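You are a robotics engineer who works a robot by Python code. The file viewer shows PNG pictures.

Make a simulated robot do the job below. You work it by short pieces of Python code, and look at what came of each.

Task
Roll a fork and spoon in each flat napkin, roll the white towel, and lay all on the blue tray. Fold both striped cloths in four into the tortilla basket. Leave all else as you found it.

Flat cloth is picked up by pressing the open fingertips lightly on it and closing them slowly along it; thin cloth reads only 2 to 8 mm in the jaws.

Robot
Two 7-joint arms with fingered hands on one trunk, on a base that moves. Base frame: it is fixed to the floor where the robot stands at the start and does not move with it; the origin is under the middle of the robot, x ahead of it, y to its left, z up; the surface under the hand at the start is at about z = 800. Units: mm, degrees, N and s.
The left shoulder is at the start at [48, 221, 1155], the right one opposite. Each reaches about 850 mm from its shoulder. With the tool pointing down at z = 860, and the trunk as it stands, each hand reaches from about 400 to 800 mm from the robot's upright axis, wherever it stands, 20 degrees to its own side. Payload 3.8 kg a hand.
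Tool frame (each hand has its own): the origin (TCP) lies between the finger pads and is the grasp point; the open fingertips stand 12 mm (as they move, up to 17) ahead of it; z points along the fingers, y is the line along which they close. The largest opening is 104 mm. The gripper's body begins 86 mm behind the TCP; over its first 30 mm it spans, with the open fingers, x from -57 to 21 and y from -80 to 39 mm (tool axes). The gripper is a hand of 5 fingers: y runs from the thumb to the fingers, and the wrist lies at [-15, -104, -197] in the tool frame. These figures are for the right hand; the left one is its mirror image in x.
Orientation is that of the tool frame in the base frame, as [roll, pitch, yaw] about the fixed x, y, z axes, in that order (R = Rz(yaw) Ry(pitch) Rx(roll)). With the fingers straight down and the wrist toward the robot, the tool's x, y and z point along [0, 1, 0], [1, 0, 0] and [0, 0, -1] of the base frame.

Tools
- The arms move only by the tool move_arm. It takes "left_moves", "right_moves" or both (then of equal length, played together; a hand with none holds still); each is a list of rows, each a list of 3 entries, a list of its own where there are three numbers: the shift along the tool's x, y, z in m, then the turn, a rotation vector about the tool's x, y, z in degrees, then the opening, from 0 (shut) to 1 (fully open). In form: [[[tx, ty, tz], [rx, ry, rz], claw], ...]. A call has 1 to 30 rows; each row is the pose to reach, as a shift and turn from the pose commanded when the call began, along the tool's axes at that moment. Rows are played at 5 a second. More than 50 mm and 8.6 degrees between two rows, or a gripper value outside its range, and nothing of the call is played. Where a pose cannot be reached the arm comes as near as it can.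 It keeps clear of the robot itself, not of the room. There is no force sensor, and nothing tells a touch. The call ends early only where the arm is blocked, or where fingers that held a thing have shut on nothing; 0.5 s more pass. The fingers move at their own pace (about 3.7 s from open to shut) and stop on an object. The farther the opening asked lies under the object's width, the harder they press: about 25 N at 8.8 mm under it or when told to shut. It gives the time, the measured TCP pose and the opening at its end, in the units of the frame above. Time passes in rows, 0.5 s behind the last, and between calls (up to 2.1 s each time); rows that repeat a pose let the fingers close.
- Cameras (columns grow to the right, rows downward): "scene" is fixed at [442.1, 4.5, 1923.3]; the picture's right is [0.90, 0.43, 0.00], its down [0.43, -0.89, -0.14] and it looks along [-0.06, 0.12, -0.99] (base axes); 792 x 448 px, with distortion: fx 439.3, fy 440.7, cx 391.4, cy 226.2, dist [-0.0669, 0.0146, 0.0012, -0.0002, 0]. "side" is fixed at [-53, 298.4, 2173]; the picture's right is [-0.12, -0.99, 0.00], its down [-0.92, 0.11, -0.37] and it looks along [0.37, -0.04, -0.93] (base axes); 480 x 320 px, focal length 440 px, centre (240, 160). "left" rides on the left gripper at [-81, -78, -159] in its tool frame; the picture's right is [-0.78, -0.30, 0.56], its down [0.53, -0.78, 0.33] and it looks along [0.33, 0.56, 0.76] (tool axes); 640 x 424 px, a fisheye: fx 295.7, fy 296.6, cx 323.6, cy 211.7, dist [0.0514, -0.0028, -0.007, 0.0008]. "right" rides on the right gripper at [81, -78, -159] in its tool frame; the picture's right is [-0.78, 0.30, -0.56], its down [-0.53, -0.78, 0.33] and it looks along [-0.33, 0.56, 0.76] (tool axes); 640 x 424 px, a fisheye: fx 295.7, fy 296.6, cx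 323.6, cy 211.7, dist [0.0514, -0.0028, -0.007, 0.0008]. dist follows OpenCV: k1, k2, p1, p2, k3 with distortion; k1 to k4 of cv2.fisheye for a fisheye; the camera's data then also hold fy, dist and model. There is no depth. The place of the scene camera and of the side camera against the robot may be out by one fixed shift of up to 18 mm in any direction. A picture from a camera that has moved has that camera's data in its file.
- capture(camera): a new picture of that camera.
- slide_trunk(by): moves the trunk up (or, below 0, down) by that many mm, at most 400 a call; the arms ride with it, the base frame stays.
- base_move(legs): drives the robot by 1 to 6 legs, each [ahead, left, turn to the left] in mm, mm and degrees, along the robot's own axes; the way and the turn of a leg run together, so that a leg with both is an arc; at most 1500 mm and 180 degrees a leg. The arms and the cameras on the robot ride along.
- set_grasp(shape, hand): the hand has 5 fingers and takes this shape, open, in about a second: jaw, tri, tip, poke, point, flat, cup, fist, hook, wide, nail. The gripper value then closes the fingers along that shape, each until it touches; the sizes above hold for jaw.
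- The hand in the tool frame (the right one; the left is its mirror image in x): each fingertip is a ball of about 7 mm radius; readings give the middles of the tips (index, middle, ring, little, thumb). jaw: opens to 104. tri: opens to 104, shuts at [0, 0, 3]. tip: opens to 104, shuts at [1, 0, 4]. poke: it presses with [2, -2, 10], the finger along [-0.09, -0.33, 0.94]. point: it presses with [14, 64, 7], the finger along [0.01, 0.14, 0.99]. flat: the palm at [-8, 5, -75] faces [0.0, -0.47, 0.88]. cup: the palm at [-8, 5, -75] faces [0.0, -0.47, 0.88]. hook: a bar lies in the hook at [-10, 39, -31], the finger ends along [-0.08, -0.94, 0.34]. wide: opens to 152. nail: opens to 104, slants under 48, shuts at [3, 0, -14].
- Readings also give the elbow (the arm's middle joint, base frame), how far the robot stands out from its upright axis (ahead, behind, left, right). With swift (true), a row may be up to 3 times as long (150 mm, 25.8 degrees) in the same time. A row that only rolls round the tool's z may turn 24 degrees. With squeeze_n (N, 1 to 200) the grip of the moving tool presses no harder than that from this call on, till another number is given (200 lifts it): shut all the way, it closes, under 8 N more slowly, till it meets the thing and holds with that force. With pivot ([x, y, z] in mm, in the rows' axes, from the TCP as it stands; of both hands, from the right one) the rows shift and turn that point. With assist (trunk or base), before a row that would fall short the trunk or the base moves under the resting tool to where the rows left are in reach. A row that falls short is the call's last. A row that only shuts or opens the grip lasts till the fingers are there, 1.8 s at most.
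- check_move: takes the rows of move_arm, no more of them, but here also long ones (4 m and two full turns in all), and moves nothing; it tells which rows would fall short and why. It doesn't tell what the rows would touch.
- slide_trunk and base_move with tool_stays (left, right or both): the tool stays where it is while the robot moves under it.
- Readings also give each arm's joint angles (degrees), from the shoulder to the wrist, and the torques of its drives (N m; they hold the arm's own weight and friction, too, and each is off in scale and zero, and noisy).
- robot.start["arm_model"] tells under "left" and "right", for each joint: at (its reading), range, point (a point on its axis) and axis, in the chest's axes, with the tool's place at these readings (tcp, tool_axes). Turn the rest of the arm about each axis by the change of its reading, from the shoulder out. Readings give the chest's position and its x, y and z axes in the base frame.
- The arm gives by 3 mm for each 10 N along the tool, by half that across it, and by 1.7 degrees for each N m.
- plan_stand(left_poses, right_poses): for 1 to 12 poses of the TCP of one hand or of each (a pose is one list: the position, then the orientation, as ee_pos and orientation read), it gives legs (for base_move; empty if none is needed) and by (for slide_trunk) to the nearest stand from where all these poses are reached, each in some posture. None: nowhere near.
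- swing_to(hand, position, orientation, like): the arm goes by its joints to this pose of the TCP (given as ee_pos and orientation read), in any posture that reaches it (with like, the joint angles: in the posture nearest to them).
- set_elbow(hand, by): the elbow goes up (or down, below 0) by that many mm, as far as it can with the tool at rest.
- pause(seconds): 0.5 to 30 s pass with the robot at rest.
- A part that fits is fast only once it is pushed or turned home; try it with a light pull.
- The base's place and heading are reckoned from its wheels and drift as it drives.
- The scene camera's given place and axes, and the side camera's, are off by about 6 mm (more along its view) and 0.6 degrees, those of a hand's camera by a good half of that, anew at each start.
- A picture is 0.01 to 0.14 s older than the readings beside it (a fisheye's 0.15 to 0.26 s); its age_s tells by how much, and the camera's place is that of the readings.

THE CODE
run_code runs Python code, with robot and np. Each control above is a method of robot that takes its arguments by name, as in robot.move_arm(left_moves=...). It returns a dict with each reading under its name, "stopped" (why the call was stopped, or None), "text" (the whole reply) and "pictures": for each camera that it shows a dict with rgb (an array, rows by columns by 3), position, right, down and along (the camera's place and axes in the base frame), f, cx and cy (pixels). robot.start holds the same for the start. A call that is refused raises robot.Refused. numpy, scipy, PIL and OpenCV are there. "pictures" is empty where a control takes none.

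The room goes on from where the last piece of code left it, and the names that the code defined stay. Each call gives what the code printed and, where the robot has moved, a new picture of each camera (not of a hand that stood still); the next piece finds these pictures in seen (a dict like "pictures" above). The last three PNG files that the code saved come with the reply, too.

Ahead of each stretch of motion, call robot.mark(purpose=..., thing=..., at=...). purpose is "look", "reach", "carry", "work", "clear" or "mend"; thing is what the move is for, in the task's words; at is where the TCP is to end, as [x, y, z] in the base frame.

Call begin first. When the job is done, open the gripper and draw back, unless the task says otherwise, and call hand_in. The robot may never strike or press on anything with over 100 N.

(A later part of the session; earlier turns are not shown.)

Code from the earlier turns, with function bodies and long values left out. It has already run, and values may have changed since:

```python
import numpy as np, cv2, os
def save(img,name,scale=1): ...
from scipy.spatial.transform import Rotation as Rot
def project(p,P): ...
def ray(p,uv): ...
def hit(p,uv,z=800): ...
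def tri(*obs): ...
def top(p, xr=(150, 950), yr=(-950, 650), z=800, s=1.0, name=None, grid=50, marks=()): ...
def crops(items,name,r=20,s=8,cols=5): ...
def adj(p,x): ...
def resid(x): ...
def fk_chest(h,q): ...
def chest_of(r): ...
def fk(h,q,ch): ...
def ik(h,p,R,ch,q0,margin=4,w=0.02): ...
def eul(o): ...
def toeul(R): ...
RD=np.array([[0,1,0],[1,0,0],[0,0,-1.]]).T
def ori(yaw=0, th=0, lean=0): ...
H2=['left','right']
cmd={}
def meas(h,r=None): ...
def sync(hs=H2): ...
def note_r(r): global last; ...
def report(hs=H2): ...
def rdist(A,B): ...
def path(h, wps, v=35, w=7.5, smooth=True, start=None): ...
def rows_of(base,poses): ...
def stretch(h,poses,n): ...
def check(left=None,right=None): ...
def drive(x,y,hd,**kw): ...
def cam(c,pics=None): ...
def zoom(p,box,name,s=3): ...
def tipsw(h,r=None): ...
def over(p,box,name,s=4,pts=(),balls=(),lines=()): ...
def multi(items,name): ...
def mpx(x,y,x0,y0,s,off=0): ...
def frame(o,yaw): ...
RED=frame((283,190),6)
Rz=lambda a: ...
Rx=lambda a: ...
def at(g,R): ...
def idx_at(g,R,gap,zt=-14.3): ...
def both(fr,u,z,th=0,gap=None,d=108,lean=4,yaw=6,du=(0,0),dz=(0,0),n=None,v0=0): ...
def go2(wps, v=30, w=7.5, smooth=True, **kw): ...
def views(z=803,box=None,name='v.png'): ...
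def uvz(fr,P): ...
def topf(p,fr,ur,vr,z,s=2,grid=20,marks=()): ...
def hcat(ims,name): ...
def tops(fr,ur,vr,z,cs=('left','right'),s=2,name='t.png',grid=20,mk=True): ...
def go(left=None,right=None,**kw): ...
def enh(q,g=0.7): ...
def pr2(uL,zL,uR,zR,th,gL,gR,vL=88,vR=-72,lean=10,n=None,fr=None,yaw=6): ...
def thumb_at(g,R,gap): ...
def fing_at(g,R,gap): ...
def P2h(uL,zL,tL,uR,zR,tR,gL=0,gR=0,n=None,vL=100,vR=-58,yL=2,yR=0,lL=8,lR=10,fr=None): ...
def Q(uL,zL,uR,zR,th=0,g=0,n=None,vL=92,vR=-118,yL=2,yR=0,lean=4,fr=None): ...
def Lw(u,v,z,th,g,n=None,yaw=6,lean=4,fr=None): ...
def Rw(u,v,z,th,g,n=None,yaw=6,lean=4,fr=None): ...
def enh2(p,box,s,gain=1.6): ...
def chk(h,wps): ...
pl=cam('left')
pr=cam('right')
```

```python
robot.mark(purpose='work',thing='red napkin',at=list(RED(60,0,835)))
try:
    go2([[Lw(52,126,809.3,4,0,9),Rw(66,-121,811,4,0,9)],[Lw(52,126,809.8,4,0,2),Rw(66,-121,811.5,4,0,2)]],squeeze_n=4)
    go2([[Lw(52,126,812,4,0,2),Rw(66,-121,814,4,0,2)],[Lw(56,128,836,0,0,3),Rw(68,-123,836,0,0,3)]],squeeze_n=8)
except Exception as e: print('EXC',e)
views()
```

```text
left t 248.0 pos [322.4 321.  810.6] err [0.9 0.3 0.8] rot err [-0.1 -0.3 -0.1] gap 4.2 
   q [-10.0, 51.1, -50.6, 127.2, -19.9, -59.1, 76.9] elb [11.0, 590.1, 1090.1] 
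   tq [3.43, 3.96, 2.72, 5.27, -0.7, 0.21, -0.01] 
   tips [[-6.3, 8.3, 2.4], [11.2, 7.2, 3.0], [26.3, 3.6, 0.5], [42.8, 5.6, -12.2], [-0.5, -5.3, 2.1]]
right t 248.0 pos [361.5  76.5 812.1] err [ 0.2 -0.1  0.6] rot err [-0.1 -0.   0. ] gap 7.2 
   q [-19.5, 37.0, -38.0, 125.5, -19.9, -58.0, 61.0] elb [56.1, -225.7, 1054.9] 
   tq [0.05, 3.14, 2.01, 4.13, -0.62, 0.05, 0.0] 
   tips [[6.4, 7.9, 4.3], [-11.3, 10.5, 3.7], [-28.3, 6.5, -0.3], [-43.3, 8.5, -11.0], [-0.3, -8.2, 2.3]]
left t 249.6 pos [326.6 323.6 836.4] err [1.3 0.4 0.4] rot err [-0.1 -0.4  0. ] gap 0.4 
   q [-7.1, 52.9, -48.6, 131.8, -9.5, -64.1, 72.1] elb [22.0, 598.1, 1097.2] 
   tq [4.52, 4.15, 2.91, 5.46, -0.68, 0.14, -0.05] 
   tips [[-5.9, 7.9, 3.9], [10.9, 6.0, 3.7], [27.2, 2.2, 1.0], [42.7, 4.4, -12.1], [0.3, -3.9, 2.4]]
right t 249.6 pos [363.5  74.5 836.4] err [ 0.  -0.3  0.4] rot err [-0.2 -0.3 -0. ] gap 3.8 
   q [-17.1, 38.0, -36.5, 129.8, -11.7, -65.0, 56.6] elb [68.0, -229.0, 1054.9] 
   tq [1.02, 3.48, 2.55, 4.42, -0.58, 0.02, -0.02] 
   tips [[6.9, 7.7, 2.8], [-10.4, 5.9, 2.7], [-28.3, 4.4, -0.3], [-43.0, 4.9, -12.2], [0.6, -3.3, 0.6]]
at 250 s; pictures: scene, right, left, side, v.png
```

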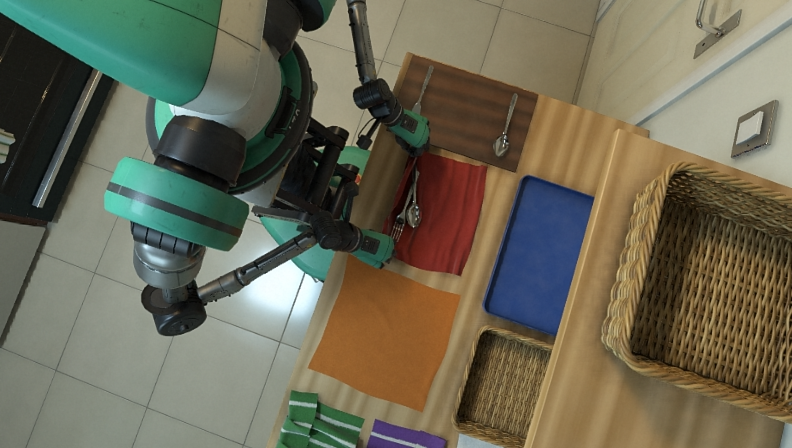

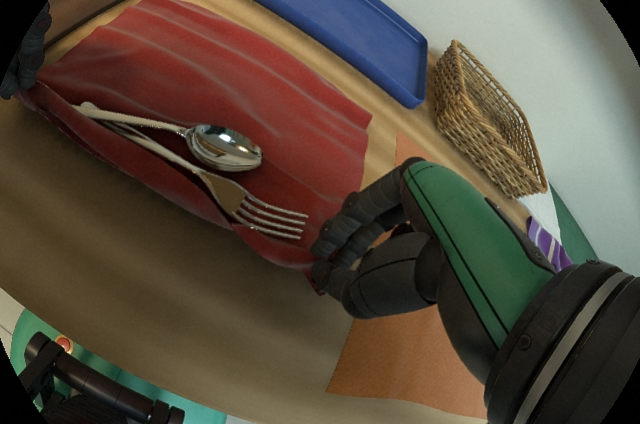

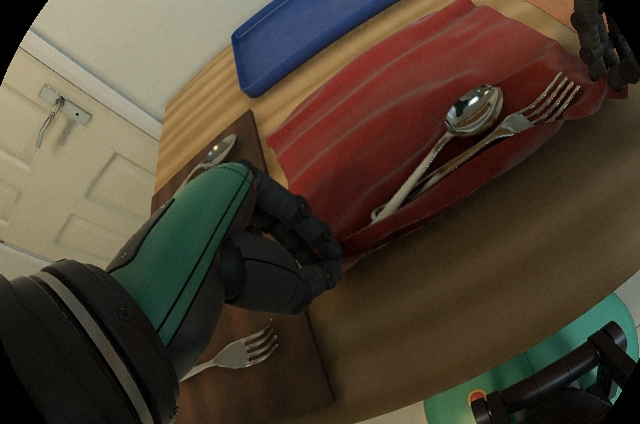

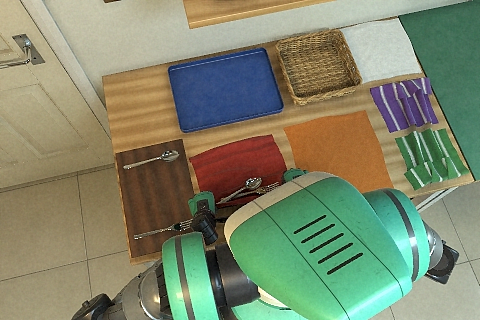

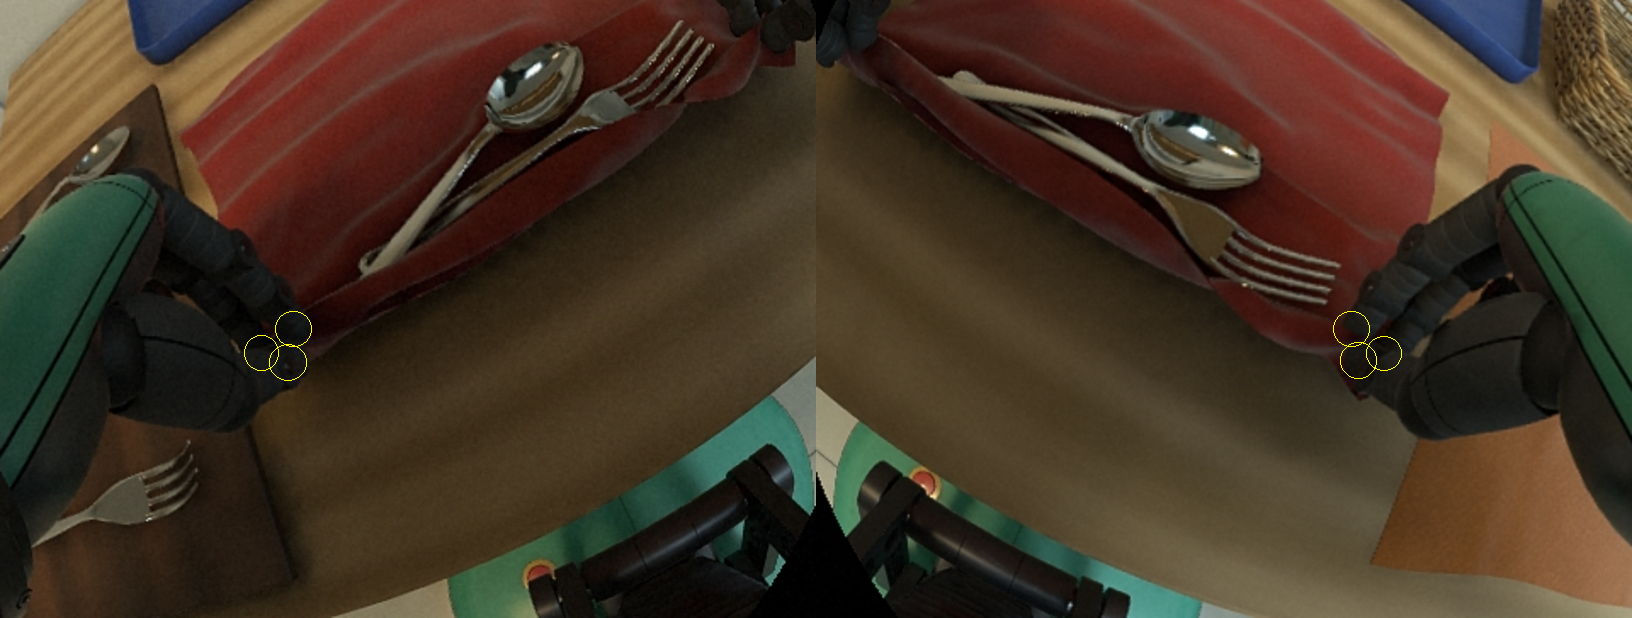

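```python
robot.mark(purpose='work',thing='red napkin',at=list(RED(140,0,848)))
try:
    go2([[Lw(85,130,856,-8,0,3),Rw(88,-124,856,-8,0,3)],[Lw(140,130,852,-22,0,5),Rw(135,-124,854,-22,0,5)]])
except Exception as e: print('EXC',e)
views()
tops(RED,(40,320),(-190,200),812,cs=('left','right'),s=2.2,name='t2.png',grid=20,mk=True)
```

```text
left t 251.8 pos [409.4 334.2 853.2] err [0.8 0.3 1.2] rot err [-0.2 -0.3 -0.1] gap 0.0 
   q [18.2, 40.9, -44.2, 112.9, 31.7, -81.1, 49.9] elb [123.8, 564.9, 1072.9] 
   tq [9.86, 3.11, 5.33, 4.48, -0.22, 0.08, -0.06] 
   tips [[-5.8, 6.7, 3.2], [12.0, 6.8, 4.5], [27.2, 2.2, 1.0], [42.7, 4.4, -12.1], [-1.4, -3.3, 2.1]]
right t 251.8 pos [430.4  80.4 855. ] err [ 0.2 -0.4  1. ] rot err [-0.2 -0.3  0.1] gap 3.8 
   q [8.1, 27.8, -32.4, 113.7, 20.4, -88.7, 41.0] elb [172.0, -174.2, 1029.8] 
   tq [4.99, 2.62, 4.14, 3.92, -0.44, 0.01, 0.01] 
   tips [[6.9, 7.7, 2.8], [-10.4, 5.9, 2.7], [-28.3, 4.4, -0.3], [-43.0, 4.9, -12.2], [0.6, -3.3, 0.6]]
at 252 s; pictures: scene, right, left, side, v.png, t2.png
```

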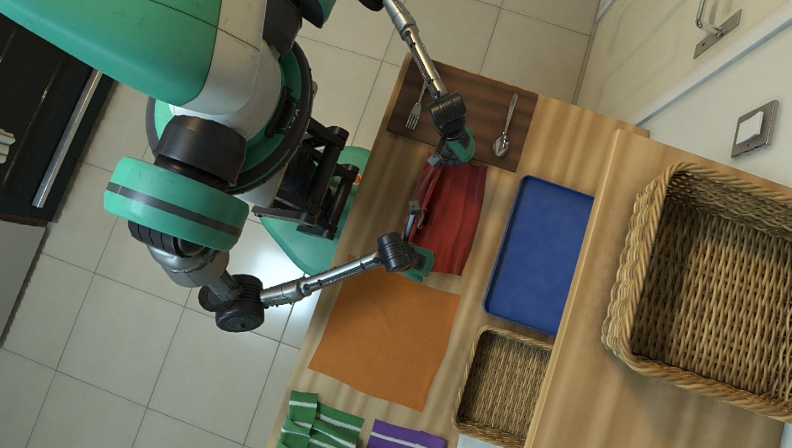

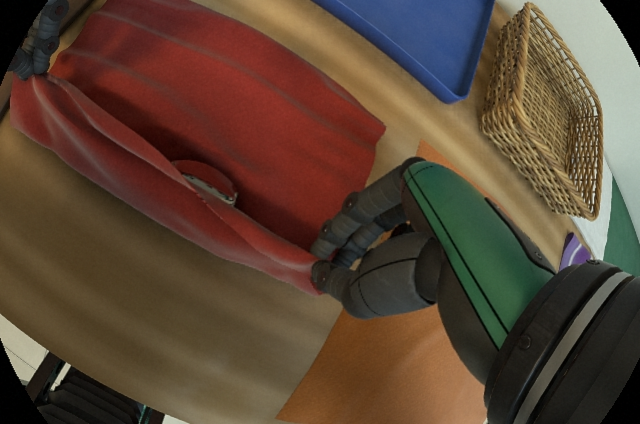

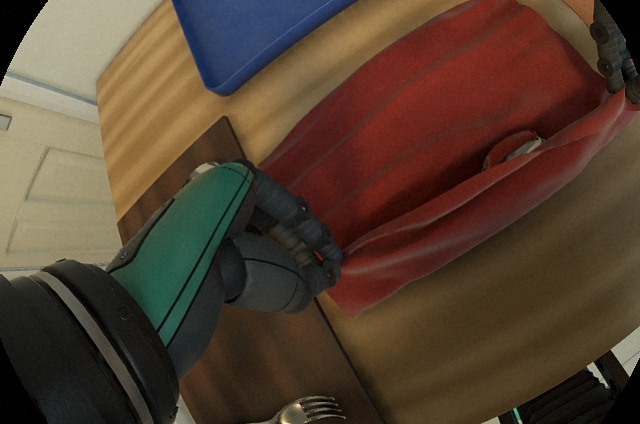

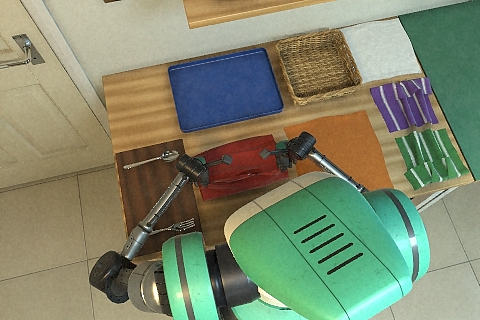

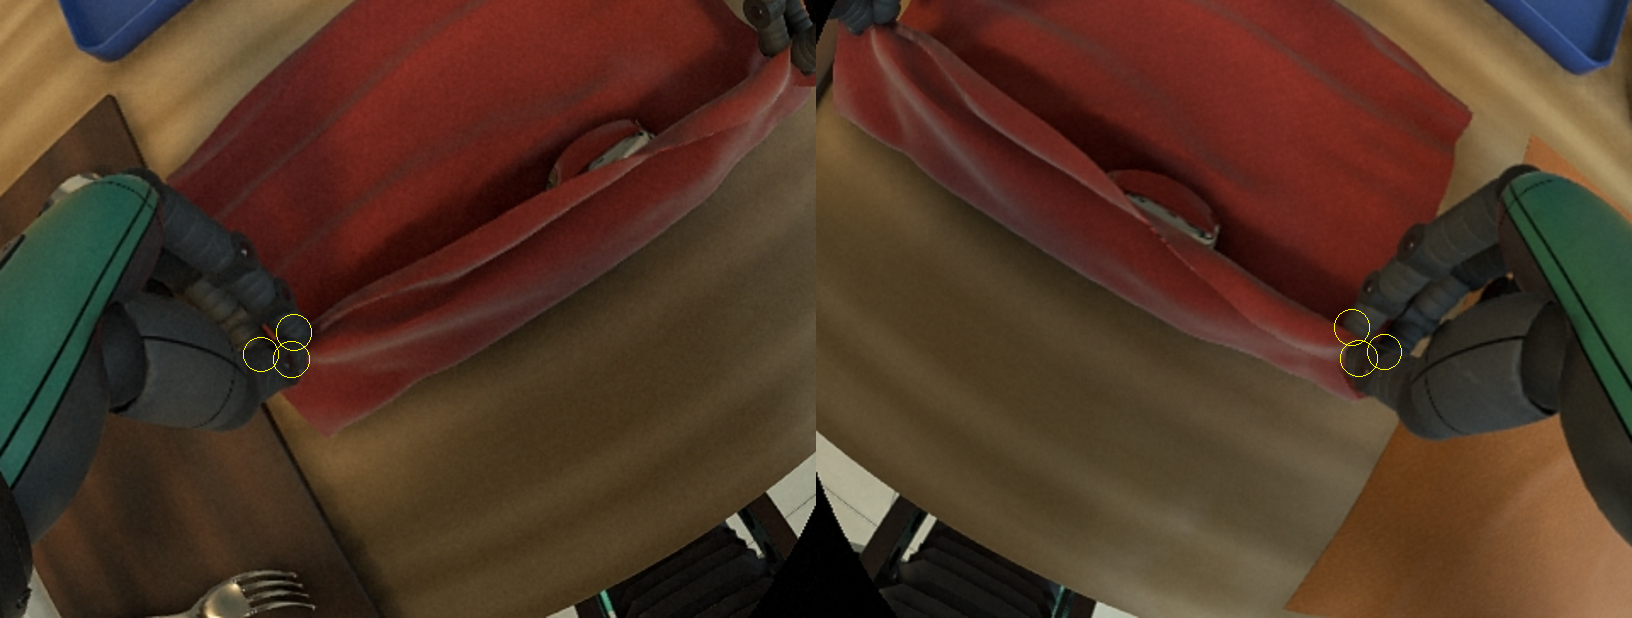

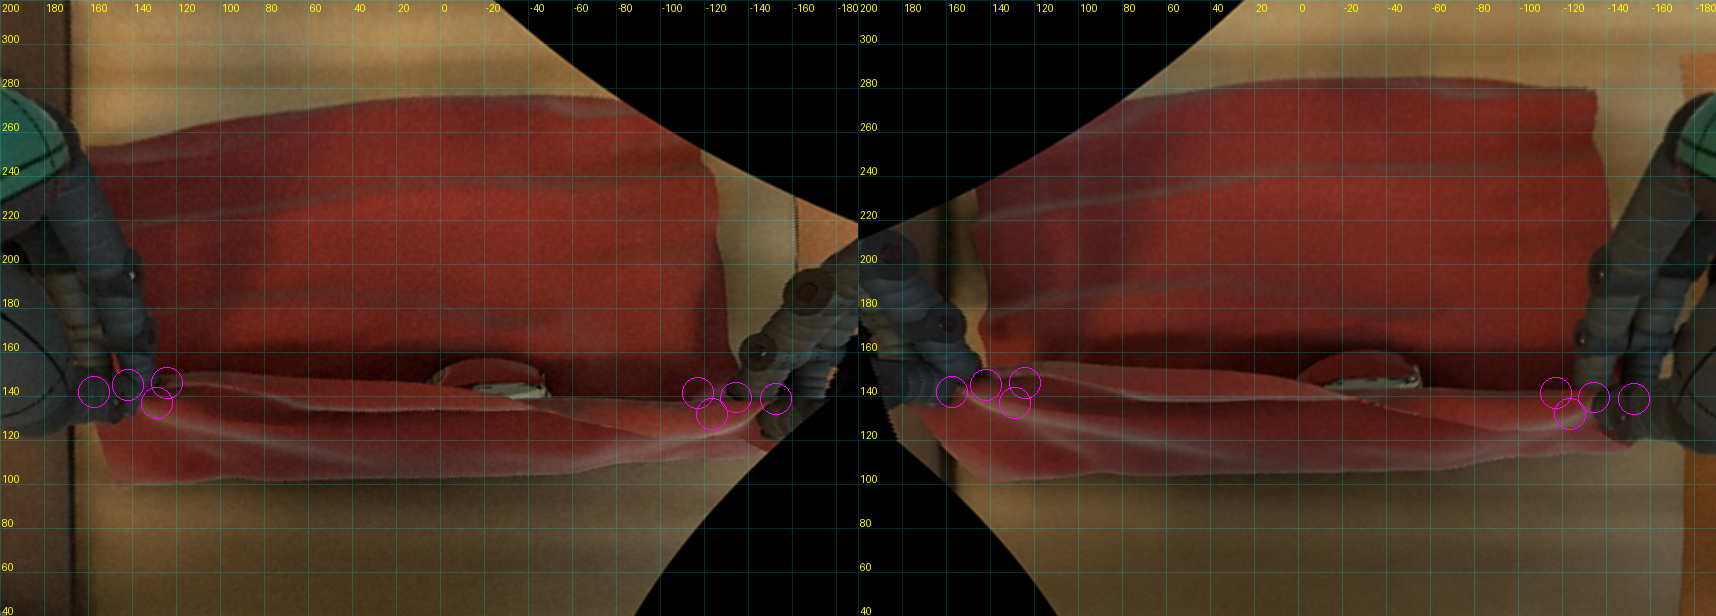

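```python
robot.mark(purpose='work',thing='red napkin',at=list(RED(176,0,822)))
try:
    go2([[Lw(168,130,840,-30,0,3),Rw(162,-124,842,-30,0,3)],[Lw(182,129,819,-34,0,3),Rw(176,-123,821,-34,0,3)]],quiet=True)
    robot.mark(purpose='clear',thing='red napkin',at=list(RED(200,0,865)))
    go2([[Lw(186,129,824,-34,18,3),Rw(180,-123,826,-34,18,3)],[Lw(204,130,846,-28,26,2),Rw(198,-122,848,-28,26,2)],[Lw(190,130,872,-8,36,3),Rw(186,-100,874,-8,36,3)]],squeeze_n=20)
except Exception as e: print('EXC',e)
views()
tops(RED,(60,320),(-190,200),812,cs=('left','right'),s=2.2,name='t2.png',grid=20,mk=False)
```

```text
left t 256.3 pos [459.3 339.6 873.3] err [0.9 0.5 1.3] rot err [-0.1 -0.3 -0. ] gap 36.9 
   q [18.8, 41.9, -44.6, 114.4, 21.5, -72.8, 52.5] elb [124.2, 569.0, 1077.0] 
   tq [10.04, 3.65, 5.3, 4.52, -0.35, 0.29, -0.08] 
   tips [[-5.8, 25.4, 4.1], [11.1, 25.4, 4.1], [27.5, 25.4, 1.6], [42.1, 28.4, -12.0], [-0.5, -25.0, 2.6]]
right t 256.3 pos [478.3 109.9 875.1] err [-0.1 -0.1  1.1] rot err [-0.  -0.2  0. ] gap 35.7 
   q [10.4, 25.6, -35.7, 113.7, 9.7, -80.4, 43.6] elb [180.9, -162.1, 1028.0] 
   tq [5.74, 0.94, 4.36, 3.73, -0.41, 0.08, 0.0] 
   tips [[5.8, 25.3, 3.8], [-10.8, 25.5, 4.7], [-27.9, 24.9, 0.3], [-42.5, 27.0, -12.0], [-0.5, -25.5, 3.3]]
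at 256 s; pictures: scene, right, left, side, v.png, t2.png
```

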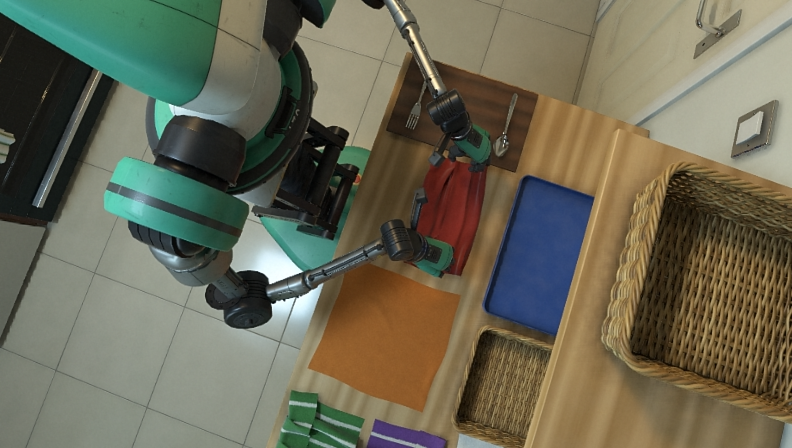

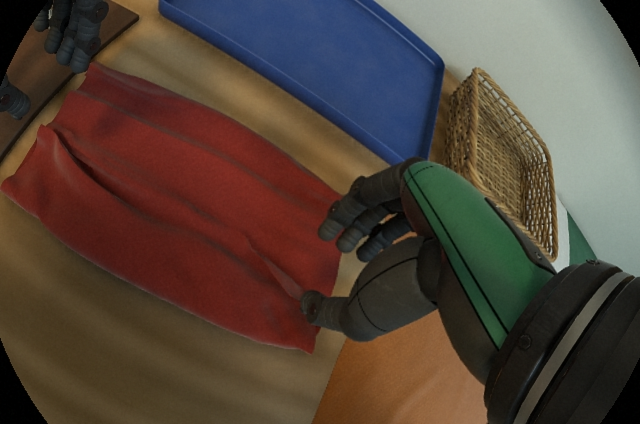

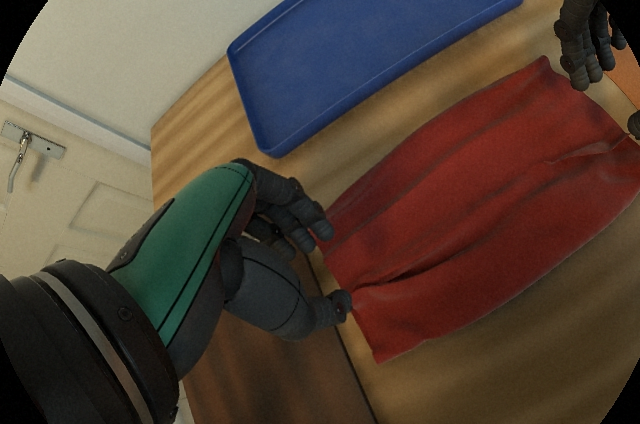

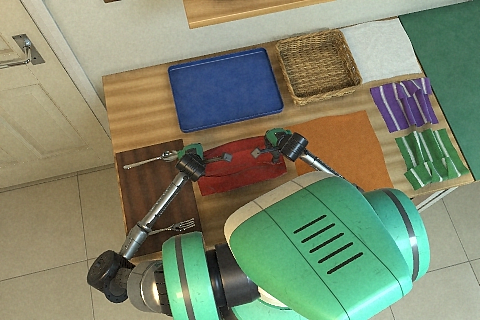

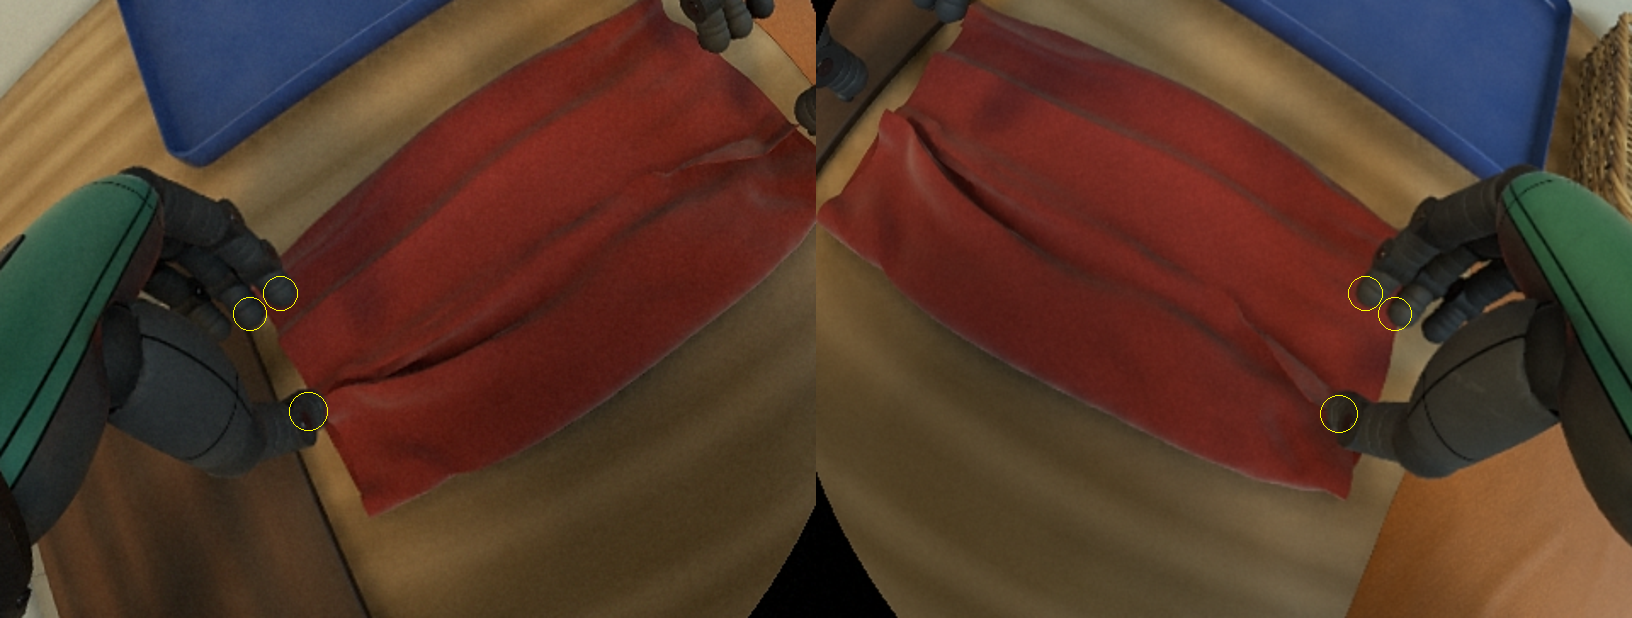

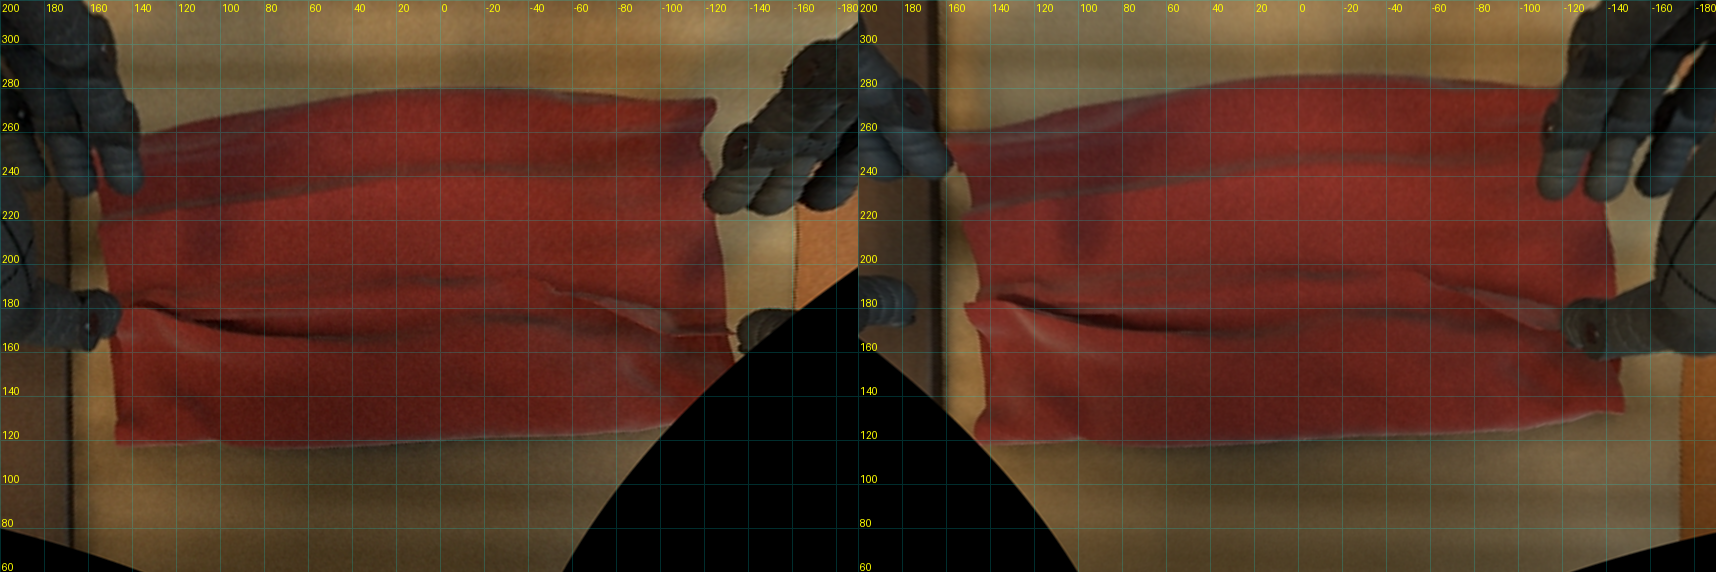

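```python
def ori2(yaw,th,lean,toe):
    E=lambda a,d: Rot.from_euler(a,d,degrees=True).as_matrix()
    return E('z',yaw)@E('y',-th)@E('z',toe)@E('x',-lean)@RD
def hand_pts(h,p,R):
    s=1 if h=='right' else -1
    cube=np.array([86*s,-86,-170.]); st=[np.array([20*s,-92,-178.])+(cube-np.array([20*s,-92,-178.]))*t for t in (0,.33,.66)]
    P=[(cube,24)]+[(q,9) for q in st]+[(np.array([-15*s,-104,-197.]),48),(np.array([-18*s,-55,-140.]),40),(np.array([-18*s,-10,-100.]),40),(np.array([-5*s,-45,-65.]),24),(np.array([-10*s,30,-55.]),32)]
    return [(p+R@q,r) for q,r in P]
def clear2(Lp,Rp):
    A=hand_pts('left',Lp[0],Lp[1]); B=hand_pts('right',Rp[0],Rp[1])
    return min(np.linalg.norm(a-b)-ra-rb for a,ra in A for b,rb in B)
def dry(seq):
    print('clear',[round(clear2(a,b)) for a,b in seq])
    r=robot.check_move(left_moves=rows_of(cmd['left'],[a[:3] for a,b in seq]),right_moves=rows_of(cmd['right'],[b[:3] for a,b in seq]))
    print('\n'.join(l for l in r['text'].split('\n') if 'fingertips' not in l)[:900])
oL=lambda th: ori2(6,th,14,-20); oR=lambda th: ori2(6,th,-12,15)
def TL(u,v,z,th,g,n=None): return (thumb_at(RED(u,v,z),oL(th),g),oL(th),g,n)
def TR(u,v,z,th,g,n=None): return (thumb_at(RED(u,v,z),oR(th),g),oR(th),g,n)
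def CL(u,v,z,th,g,n=None): return (RED(u,v,z),oL(th),g,n)
def CR(u,v,z,th,g,n=None): return (RED(u,v,z),oR(th),g,n)
appr=[[TL(112,140,850,5,24,5),TR(112,10,852,5,42,5)],[TL(108,138,806.3,7,24,4),TR(109,18,809.5,7,42,4)]]
clos=[[TL(128,132,806,15,0,13),TR(126,22,809.5,16,6,13)]]
flip=[[CL(150,130,848,0,0,4),CR(150,24,840,0,0,4)],[CL(185,130,858,-25,0,4),CR(178,24,848,-28,0,4)],[CL(216,130,830,-48,0,4),CR(200,24,836,-52,0,4)]]
dry(appr+clos+flip)
for a,b in appr+clos: print(uvz(RED,a[0]).round(),uvz(RED,b[0]).round())
```

```text
clear [35, 25, 23, 23, 24, 23]
every row is in reach
[130. 134. 854.] [139.  17. 857.]
[126. 132. 811.] [136.  25. 816.]
[134. 130. 811.] [135.  24. 815.]
at 256 s; pictures: scene, side
```

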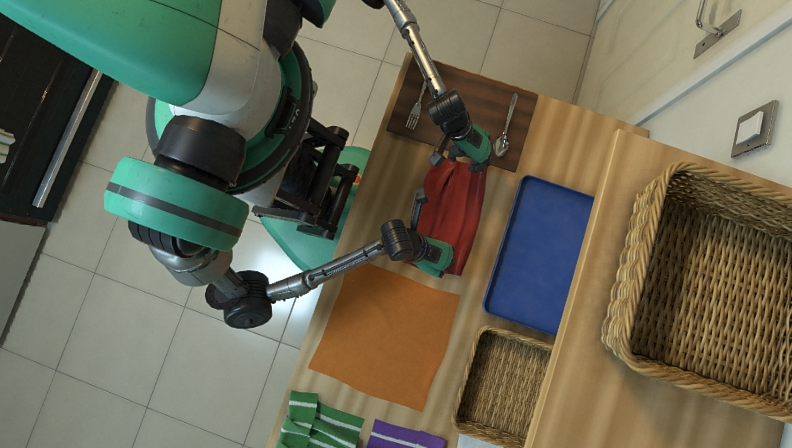

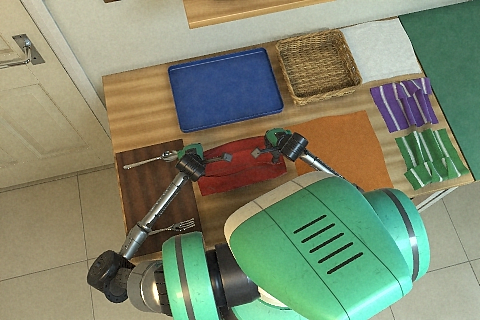

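```python
def paths2(wps,v=30,w=7.5,smooth=True):
    W=[[],[]]; cur=[list(cmd['left']),list(cmd['right'])]
    for pair in wps:
        n=1
        for i in (0,1):
            p,R,g,m=pair[i]; n=max(n,m or 1,int(np.ceil(max(np.linalg.norm(p-cur[i][0])/v,rdist(R,cur[i][1])/w)))); cur[i]=[p,R,g]
        for i in (0,1): W[i].append(tuple(pair[i][:3])+(n,))
    return path('left',W[0],v,w,smooth),path('right',W[1],v,w,smooth)
def go2(wps,v=30,w=7.5,smooth=True,minc=8,**kw):
    A,B=paths2(wps,v,w,smooth); c=min(clear2(a,b) for a,b in zip(A,B))
    if c<minc: raise Exception('hands too close %.0f; nothing moved'%c)
    return go(A,B,**kw)
def tp(fr=None):
    for h in H2: print(h,uvz(fr or RED,tipsw(h)[[0,1,2,4]]).round(1).tolist())
robot.mark(purpose='reach',thing='red napkin',at=list(RED(136,25,816)))
try:
    go2([[CL(160,133,866,-2,30,3),CR(165,-45,868,-2,40,3)]]+appr); tp()
except Exception as e: print('EXC',e)
views()
```

```text
left t 259.4 pos [394.8 334.6 812. ] err [0.7 0.  0.6] rot err [ 0.1 -0.2 -0.4] gap 26.2 
   q [-3.1, 53.6, -40.7, 115.5, 17.9, -30.9, 40.3] elb [38.0, 604.2, 1101.1] 
   tq [5.58, 5.39, 4.73, 5.36, -0.31, 0.6, 0.0] 
   tips [[-6.3, 19.4, 4.3], [10.5, 20.4, 4.6], [27.3, 19.8, 0.4], [42.7, 22.0, -12.2], [0.0, -20.3, 3.2]]
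right t 259.4 pos [415.4 228.5 816.2] err [ 0.1 -0.2  0.5] rot err [-0.1  0.1  0. ] gap 41.4 
   q [0.7, 19.4, -47.6, 107.8, -8.4, -52.5, 44.7] elb [128.0, -133.0, 1008.0] 
   tq [2.73, -2.68, 1.65, 4.72, -0.52, 0.29, 0.02] 
   tips [[6.0, 26.7, 4.0], [-10.4, 27.2, 4.7], [-27.6, 28.0, 0.0], [-42.9, 29.9, -12.0], [0.5, -29.5, 4.1]]
left [[142.2, 118.7, 811.3], [149.3, 133.5, 807.9], [154.7, 150.0, 808.5], [107.5, 138.5, 806.5]]
right [[159.9, 37.8, 816.4], [165.0, 22.6, 812.9], [170.2, 5.6, 814.6], [107.5, 18.1, 808.9]]
at 259 s; pictures: scene, right, left, side, v.png
```

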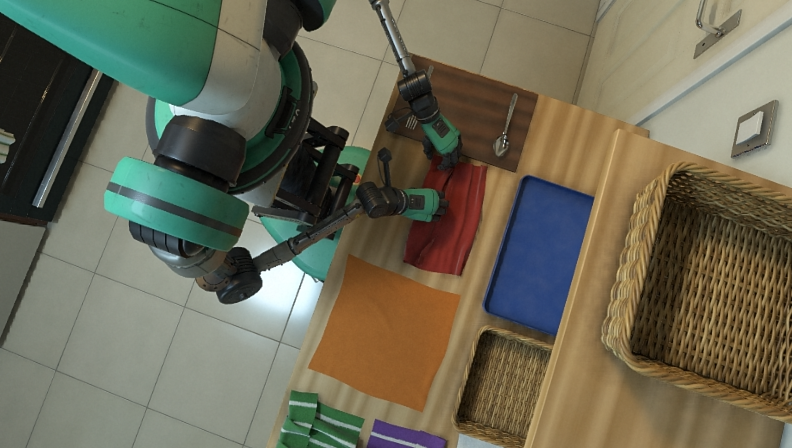

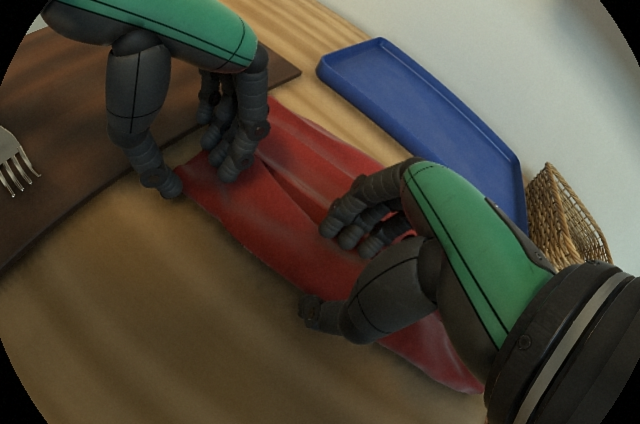

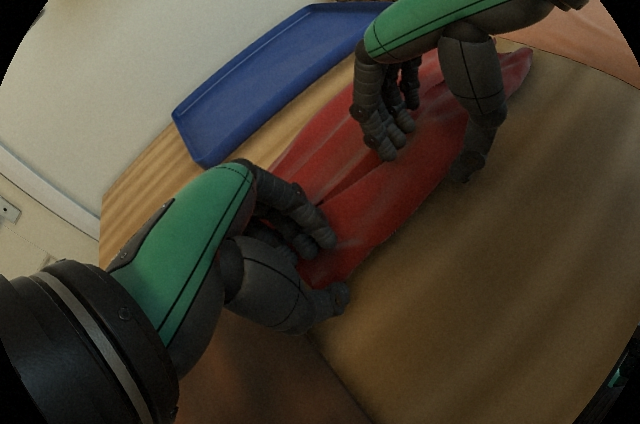

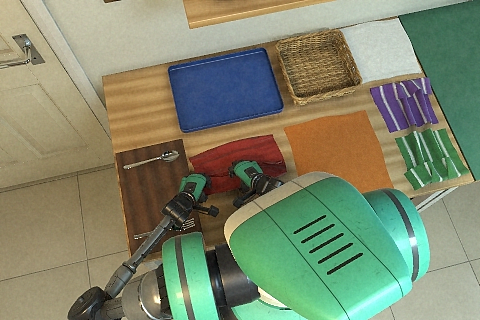

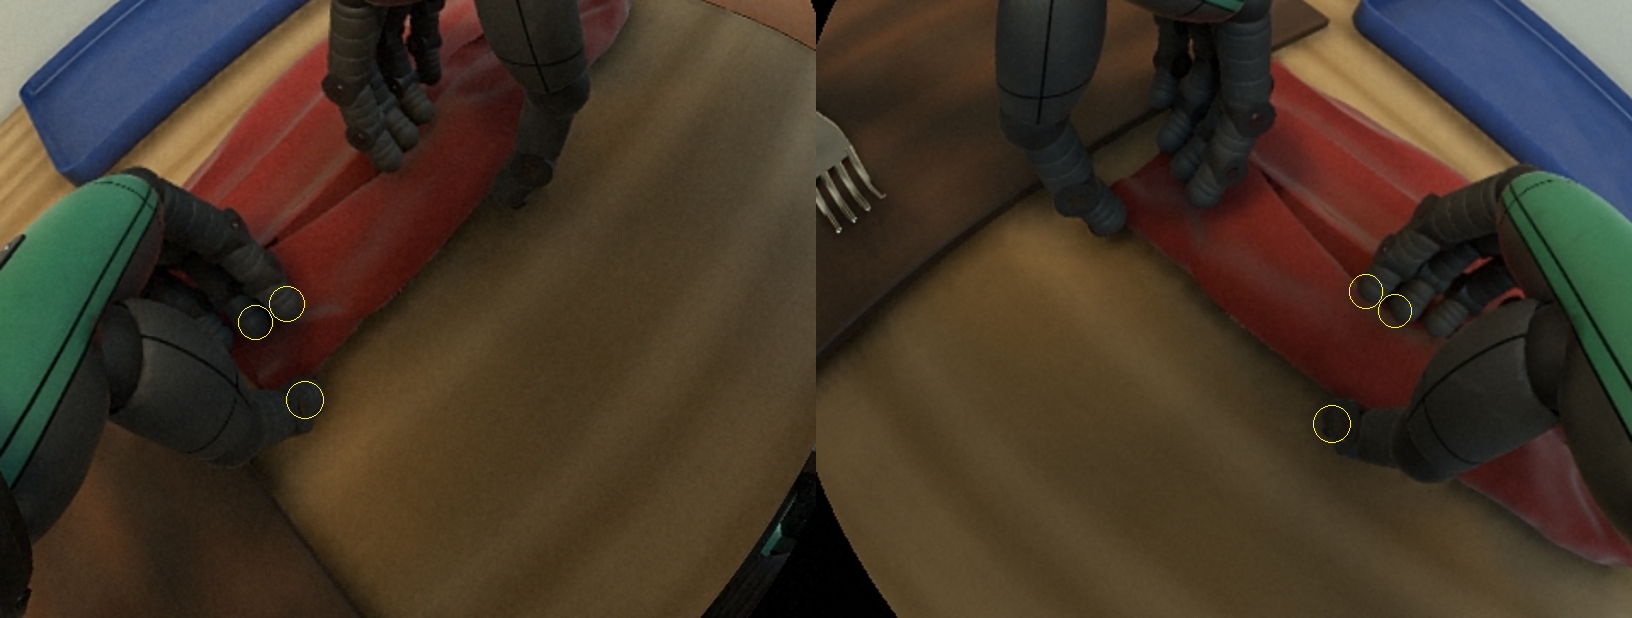

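```python
robot.mark(purpose='work',thing='red napkin',at=list(RED(136,24,814)))
try:
    go2([[TL(130,132,805.8,14,0,14),TR(127,22,809,12,0,14)],[TL(130,132,806,14,0,3),TR(127,22,809,12,0,3)]],squeeze_n=5); tp()
except Exception as e: print('EXC',e)
views()
```

```text
left t 263.3 pos [405.4 333.7 811.1] err [ 0.8 -0.1  0.6] rot err [-0.  -0.3 -0.1] gap 9.9 
   q [-8.6, 49.7, -36.3, 114.2, 7.3, -25.8, 41.8] elb [21.0, 590.1, 1087.9] 
   tq [5.69, 5.57, 4.24, 5.42, -0.24, 0.68, -0.03] 
   tips [[-5.9, 7.8, 2.9], [11.7, 11.9, 3.1], [27.4, 6.0, 0.1], [42.4, 9.6, -12.2], [-0.2, -7.1, 0.8]]
right t 263.3 pos [413.7 226.5 814.2] err [ 0.7 -0.5  0.9] rot err [-0.1  0.1  0.1] gap 13.3 
   q [-2.5, 19.9, -47.6, 108.1, -16.1, -47.4, 47.3] elb [111.8, -137.0, 1009.0] 
   tq [2.26, -3.56, 0.92, 4.15, -0.52, 0.29, 0.02] 
   tips [[6.4, 12.1, 3.1], [-10.7, 12.0, 3.0], [-27.9, 9.4, -0.1], [-43.1, 10.6, -11.8], [0.8, -9.4, 1.3]]
left [[142.0, 121.4, 811.0], [152.6, 136.0, 809.1], [152.7, 153.0, 808.2], [130.3, 132.2, 808.7]]
right [[143.8, 32.5, 814.6], [148.7, 16.3, 812.1], [150.8, -1.3, 812.0], [124.9, 21.2, 811.2]]
at 263 s; pictures: scene, right, left, side, v.png
```

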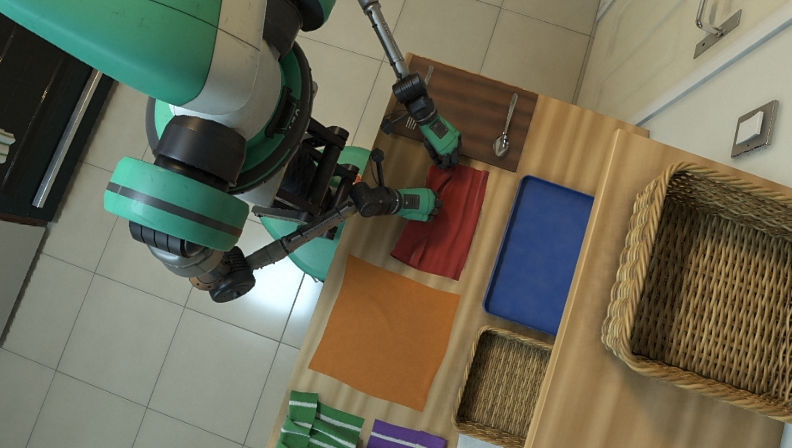

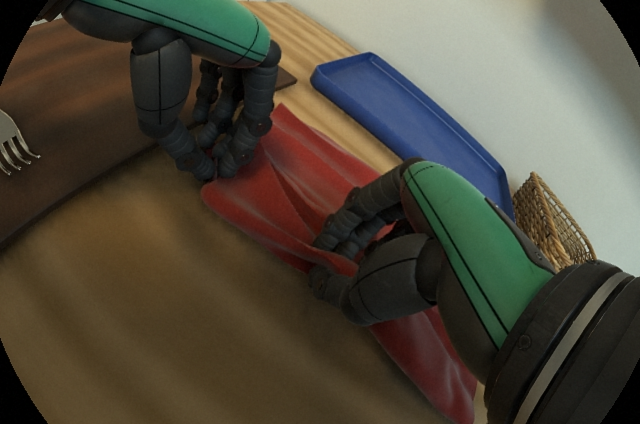

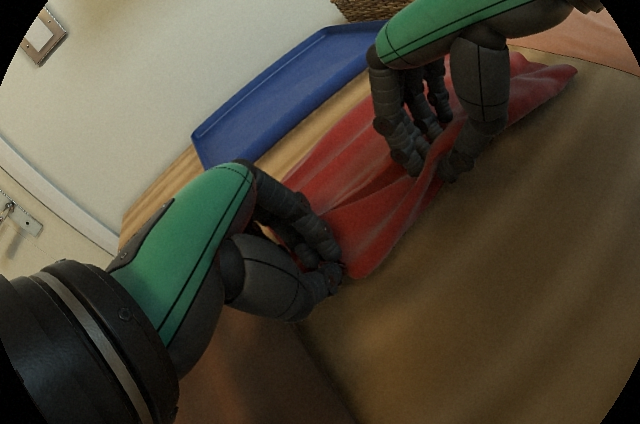

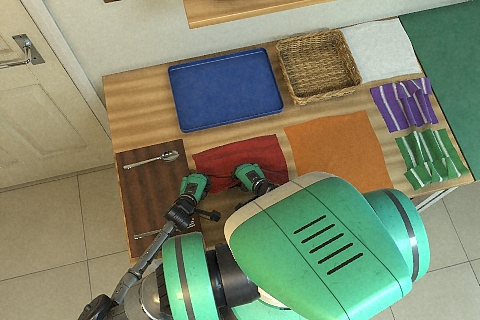

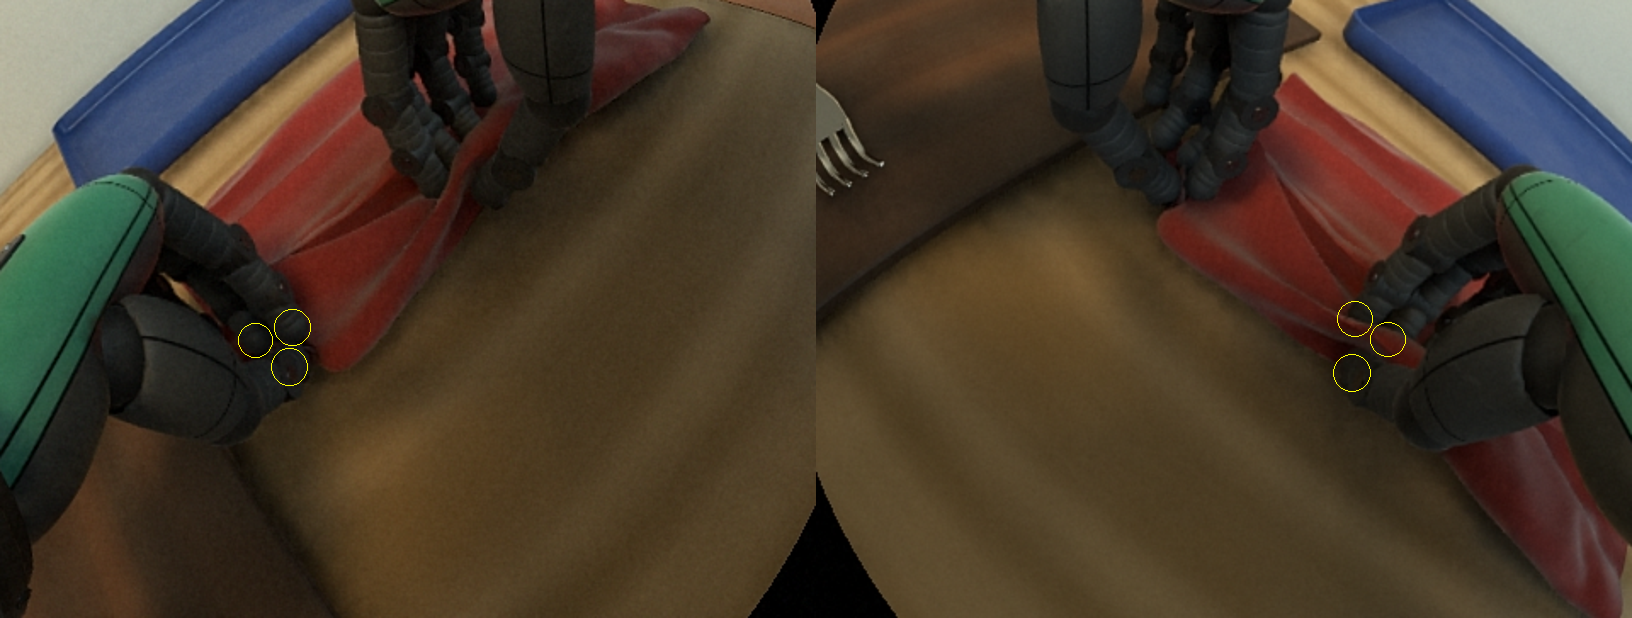

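```python
pl=cam('left'); pr=cam('right')
hcat([enh2(pr,(130,90,290,230),5),enh2(pl,(350,90,510,230),5)],'z.png')
tops(RED,(40,320),(-190,200),810,cs=('scene','side'),s=2.2,name='t2.png',grid=20,mk=True)
```

```text
at 264 s; pictures: z.png, t2.png
```

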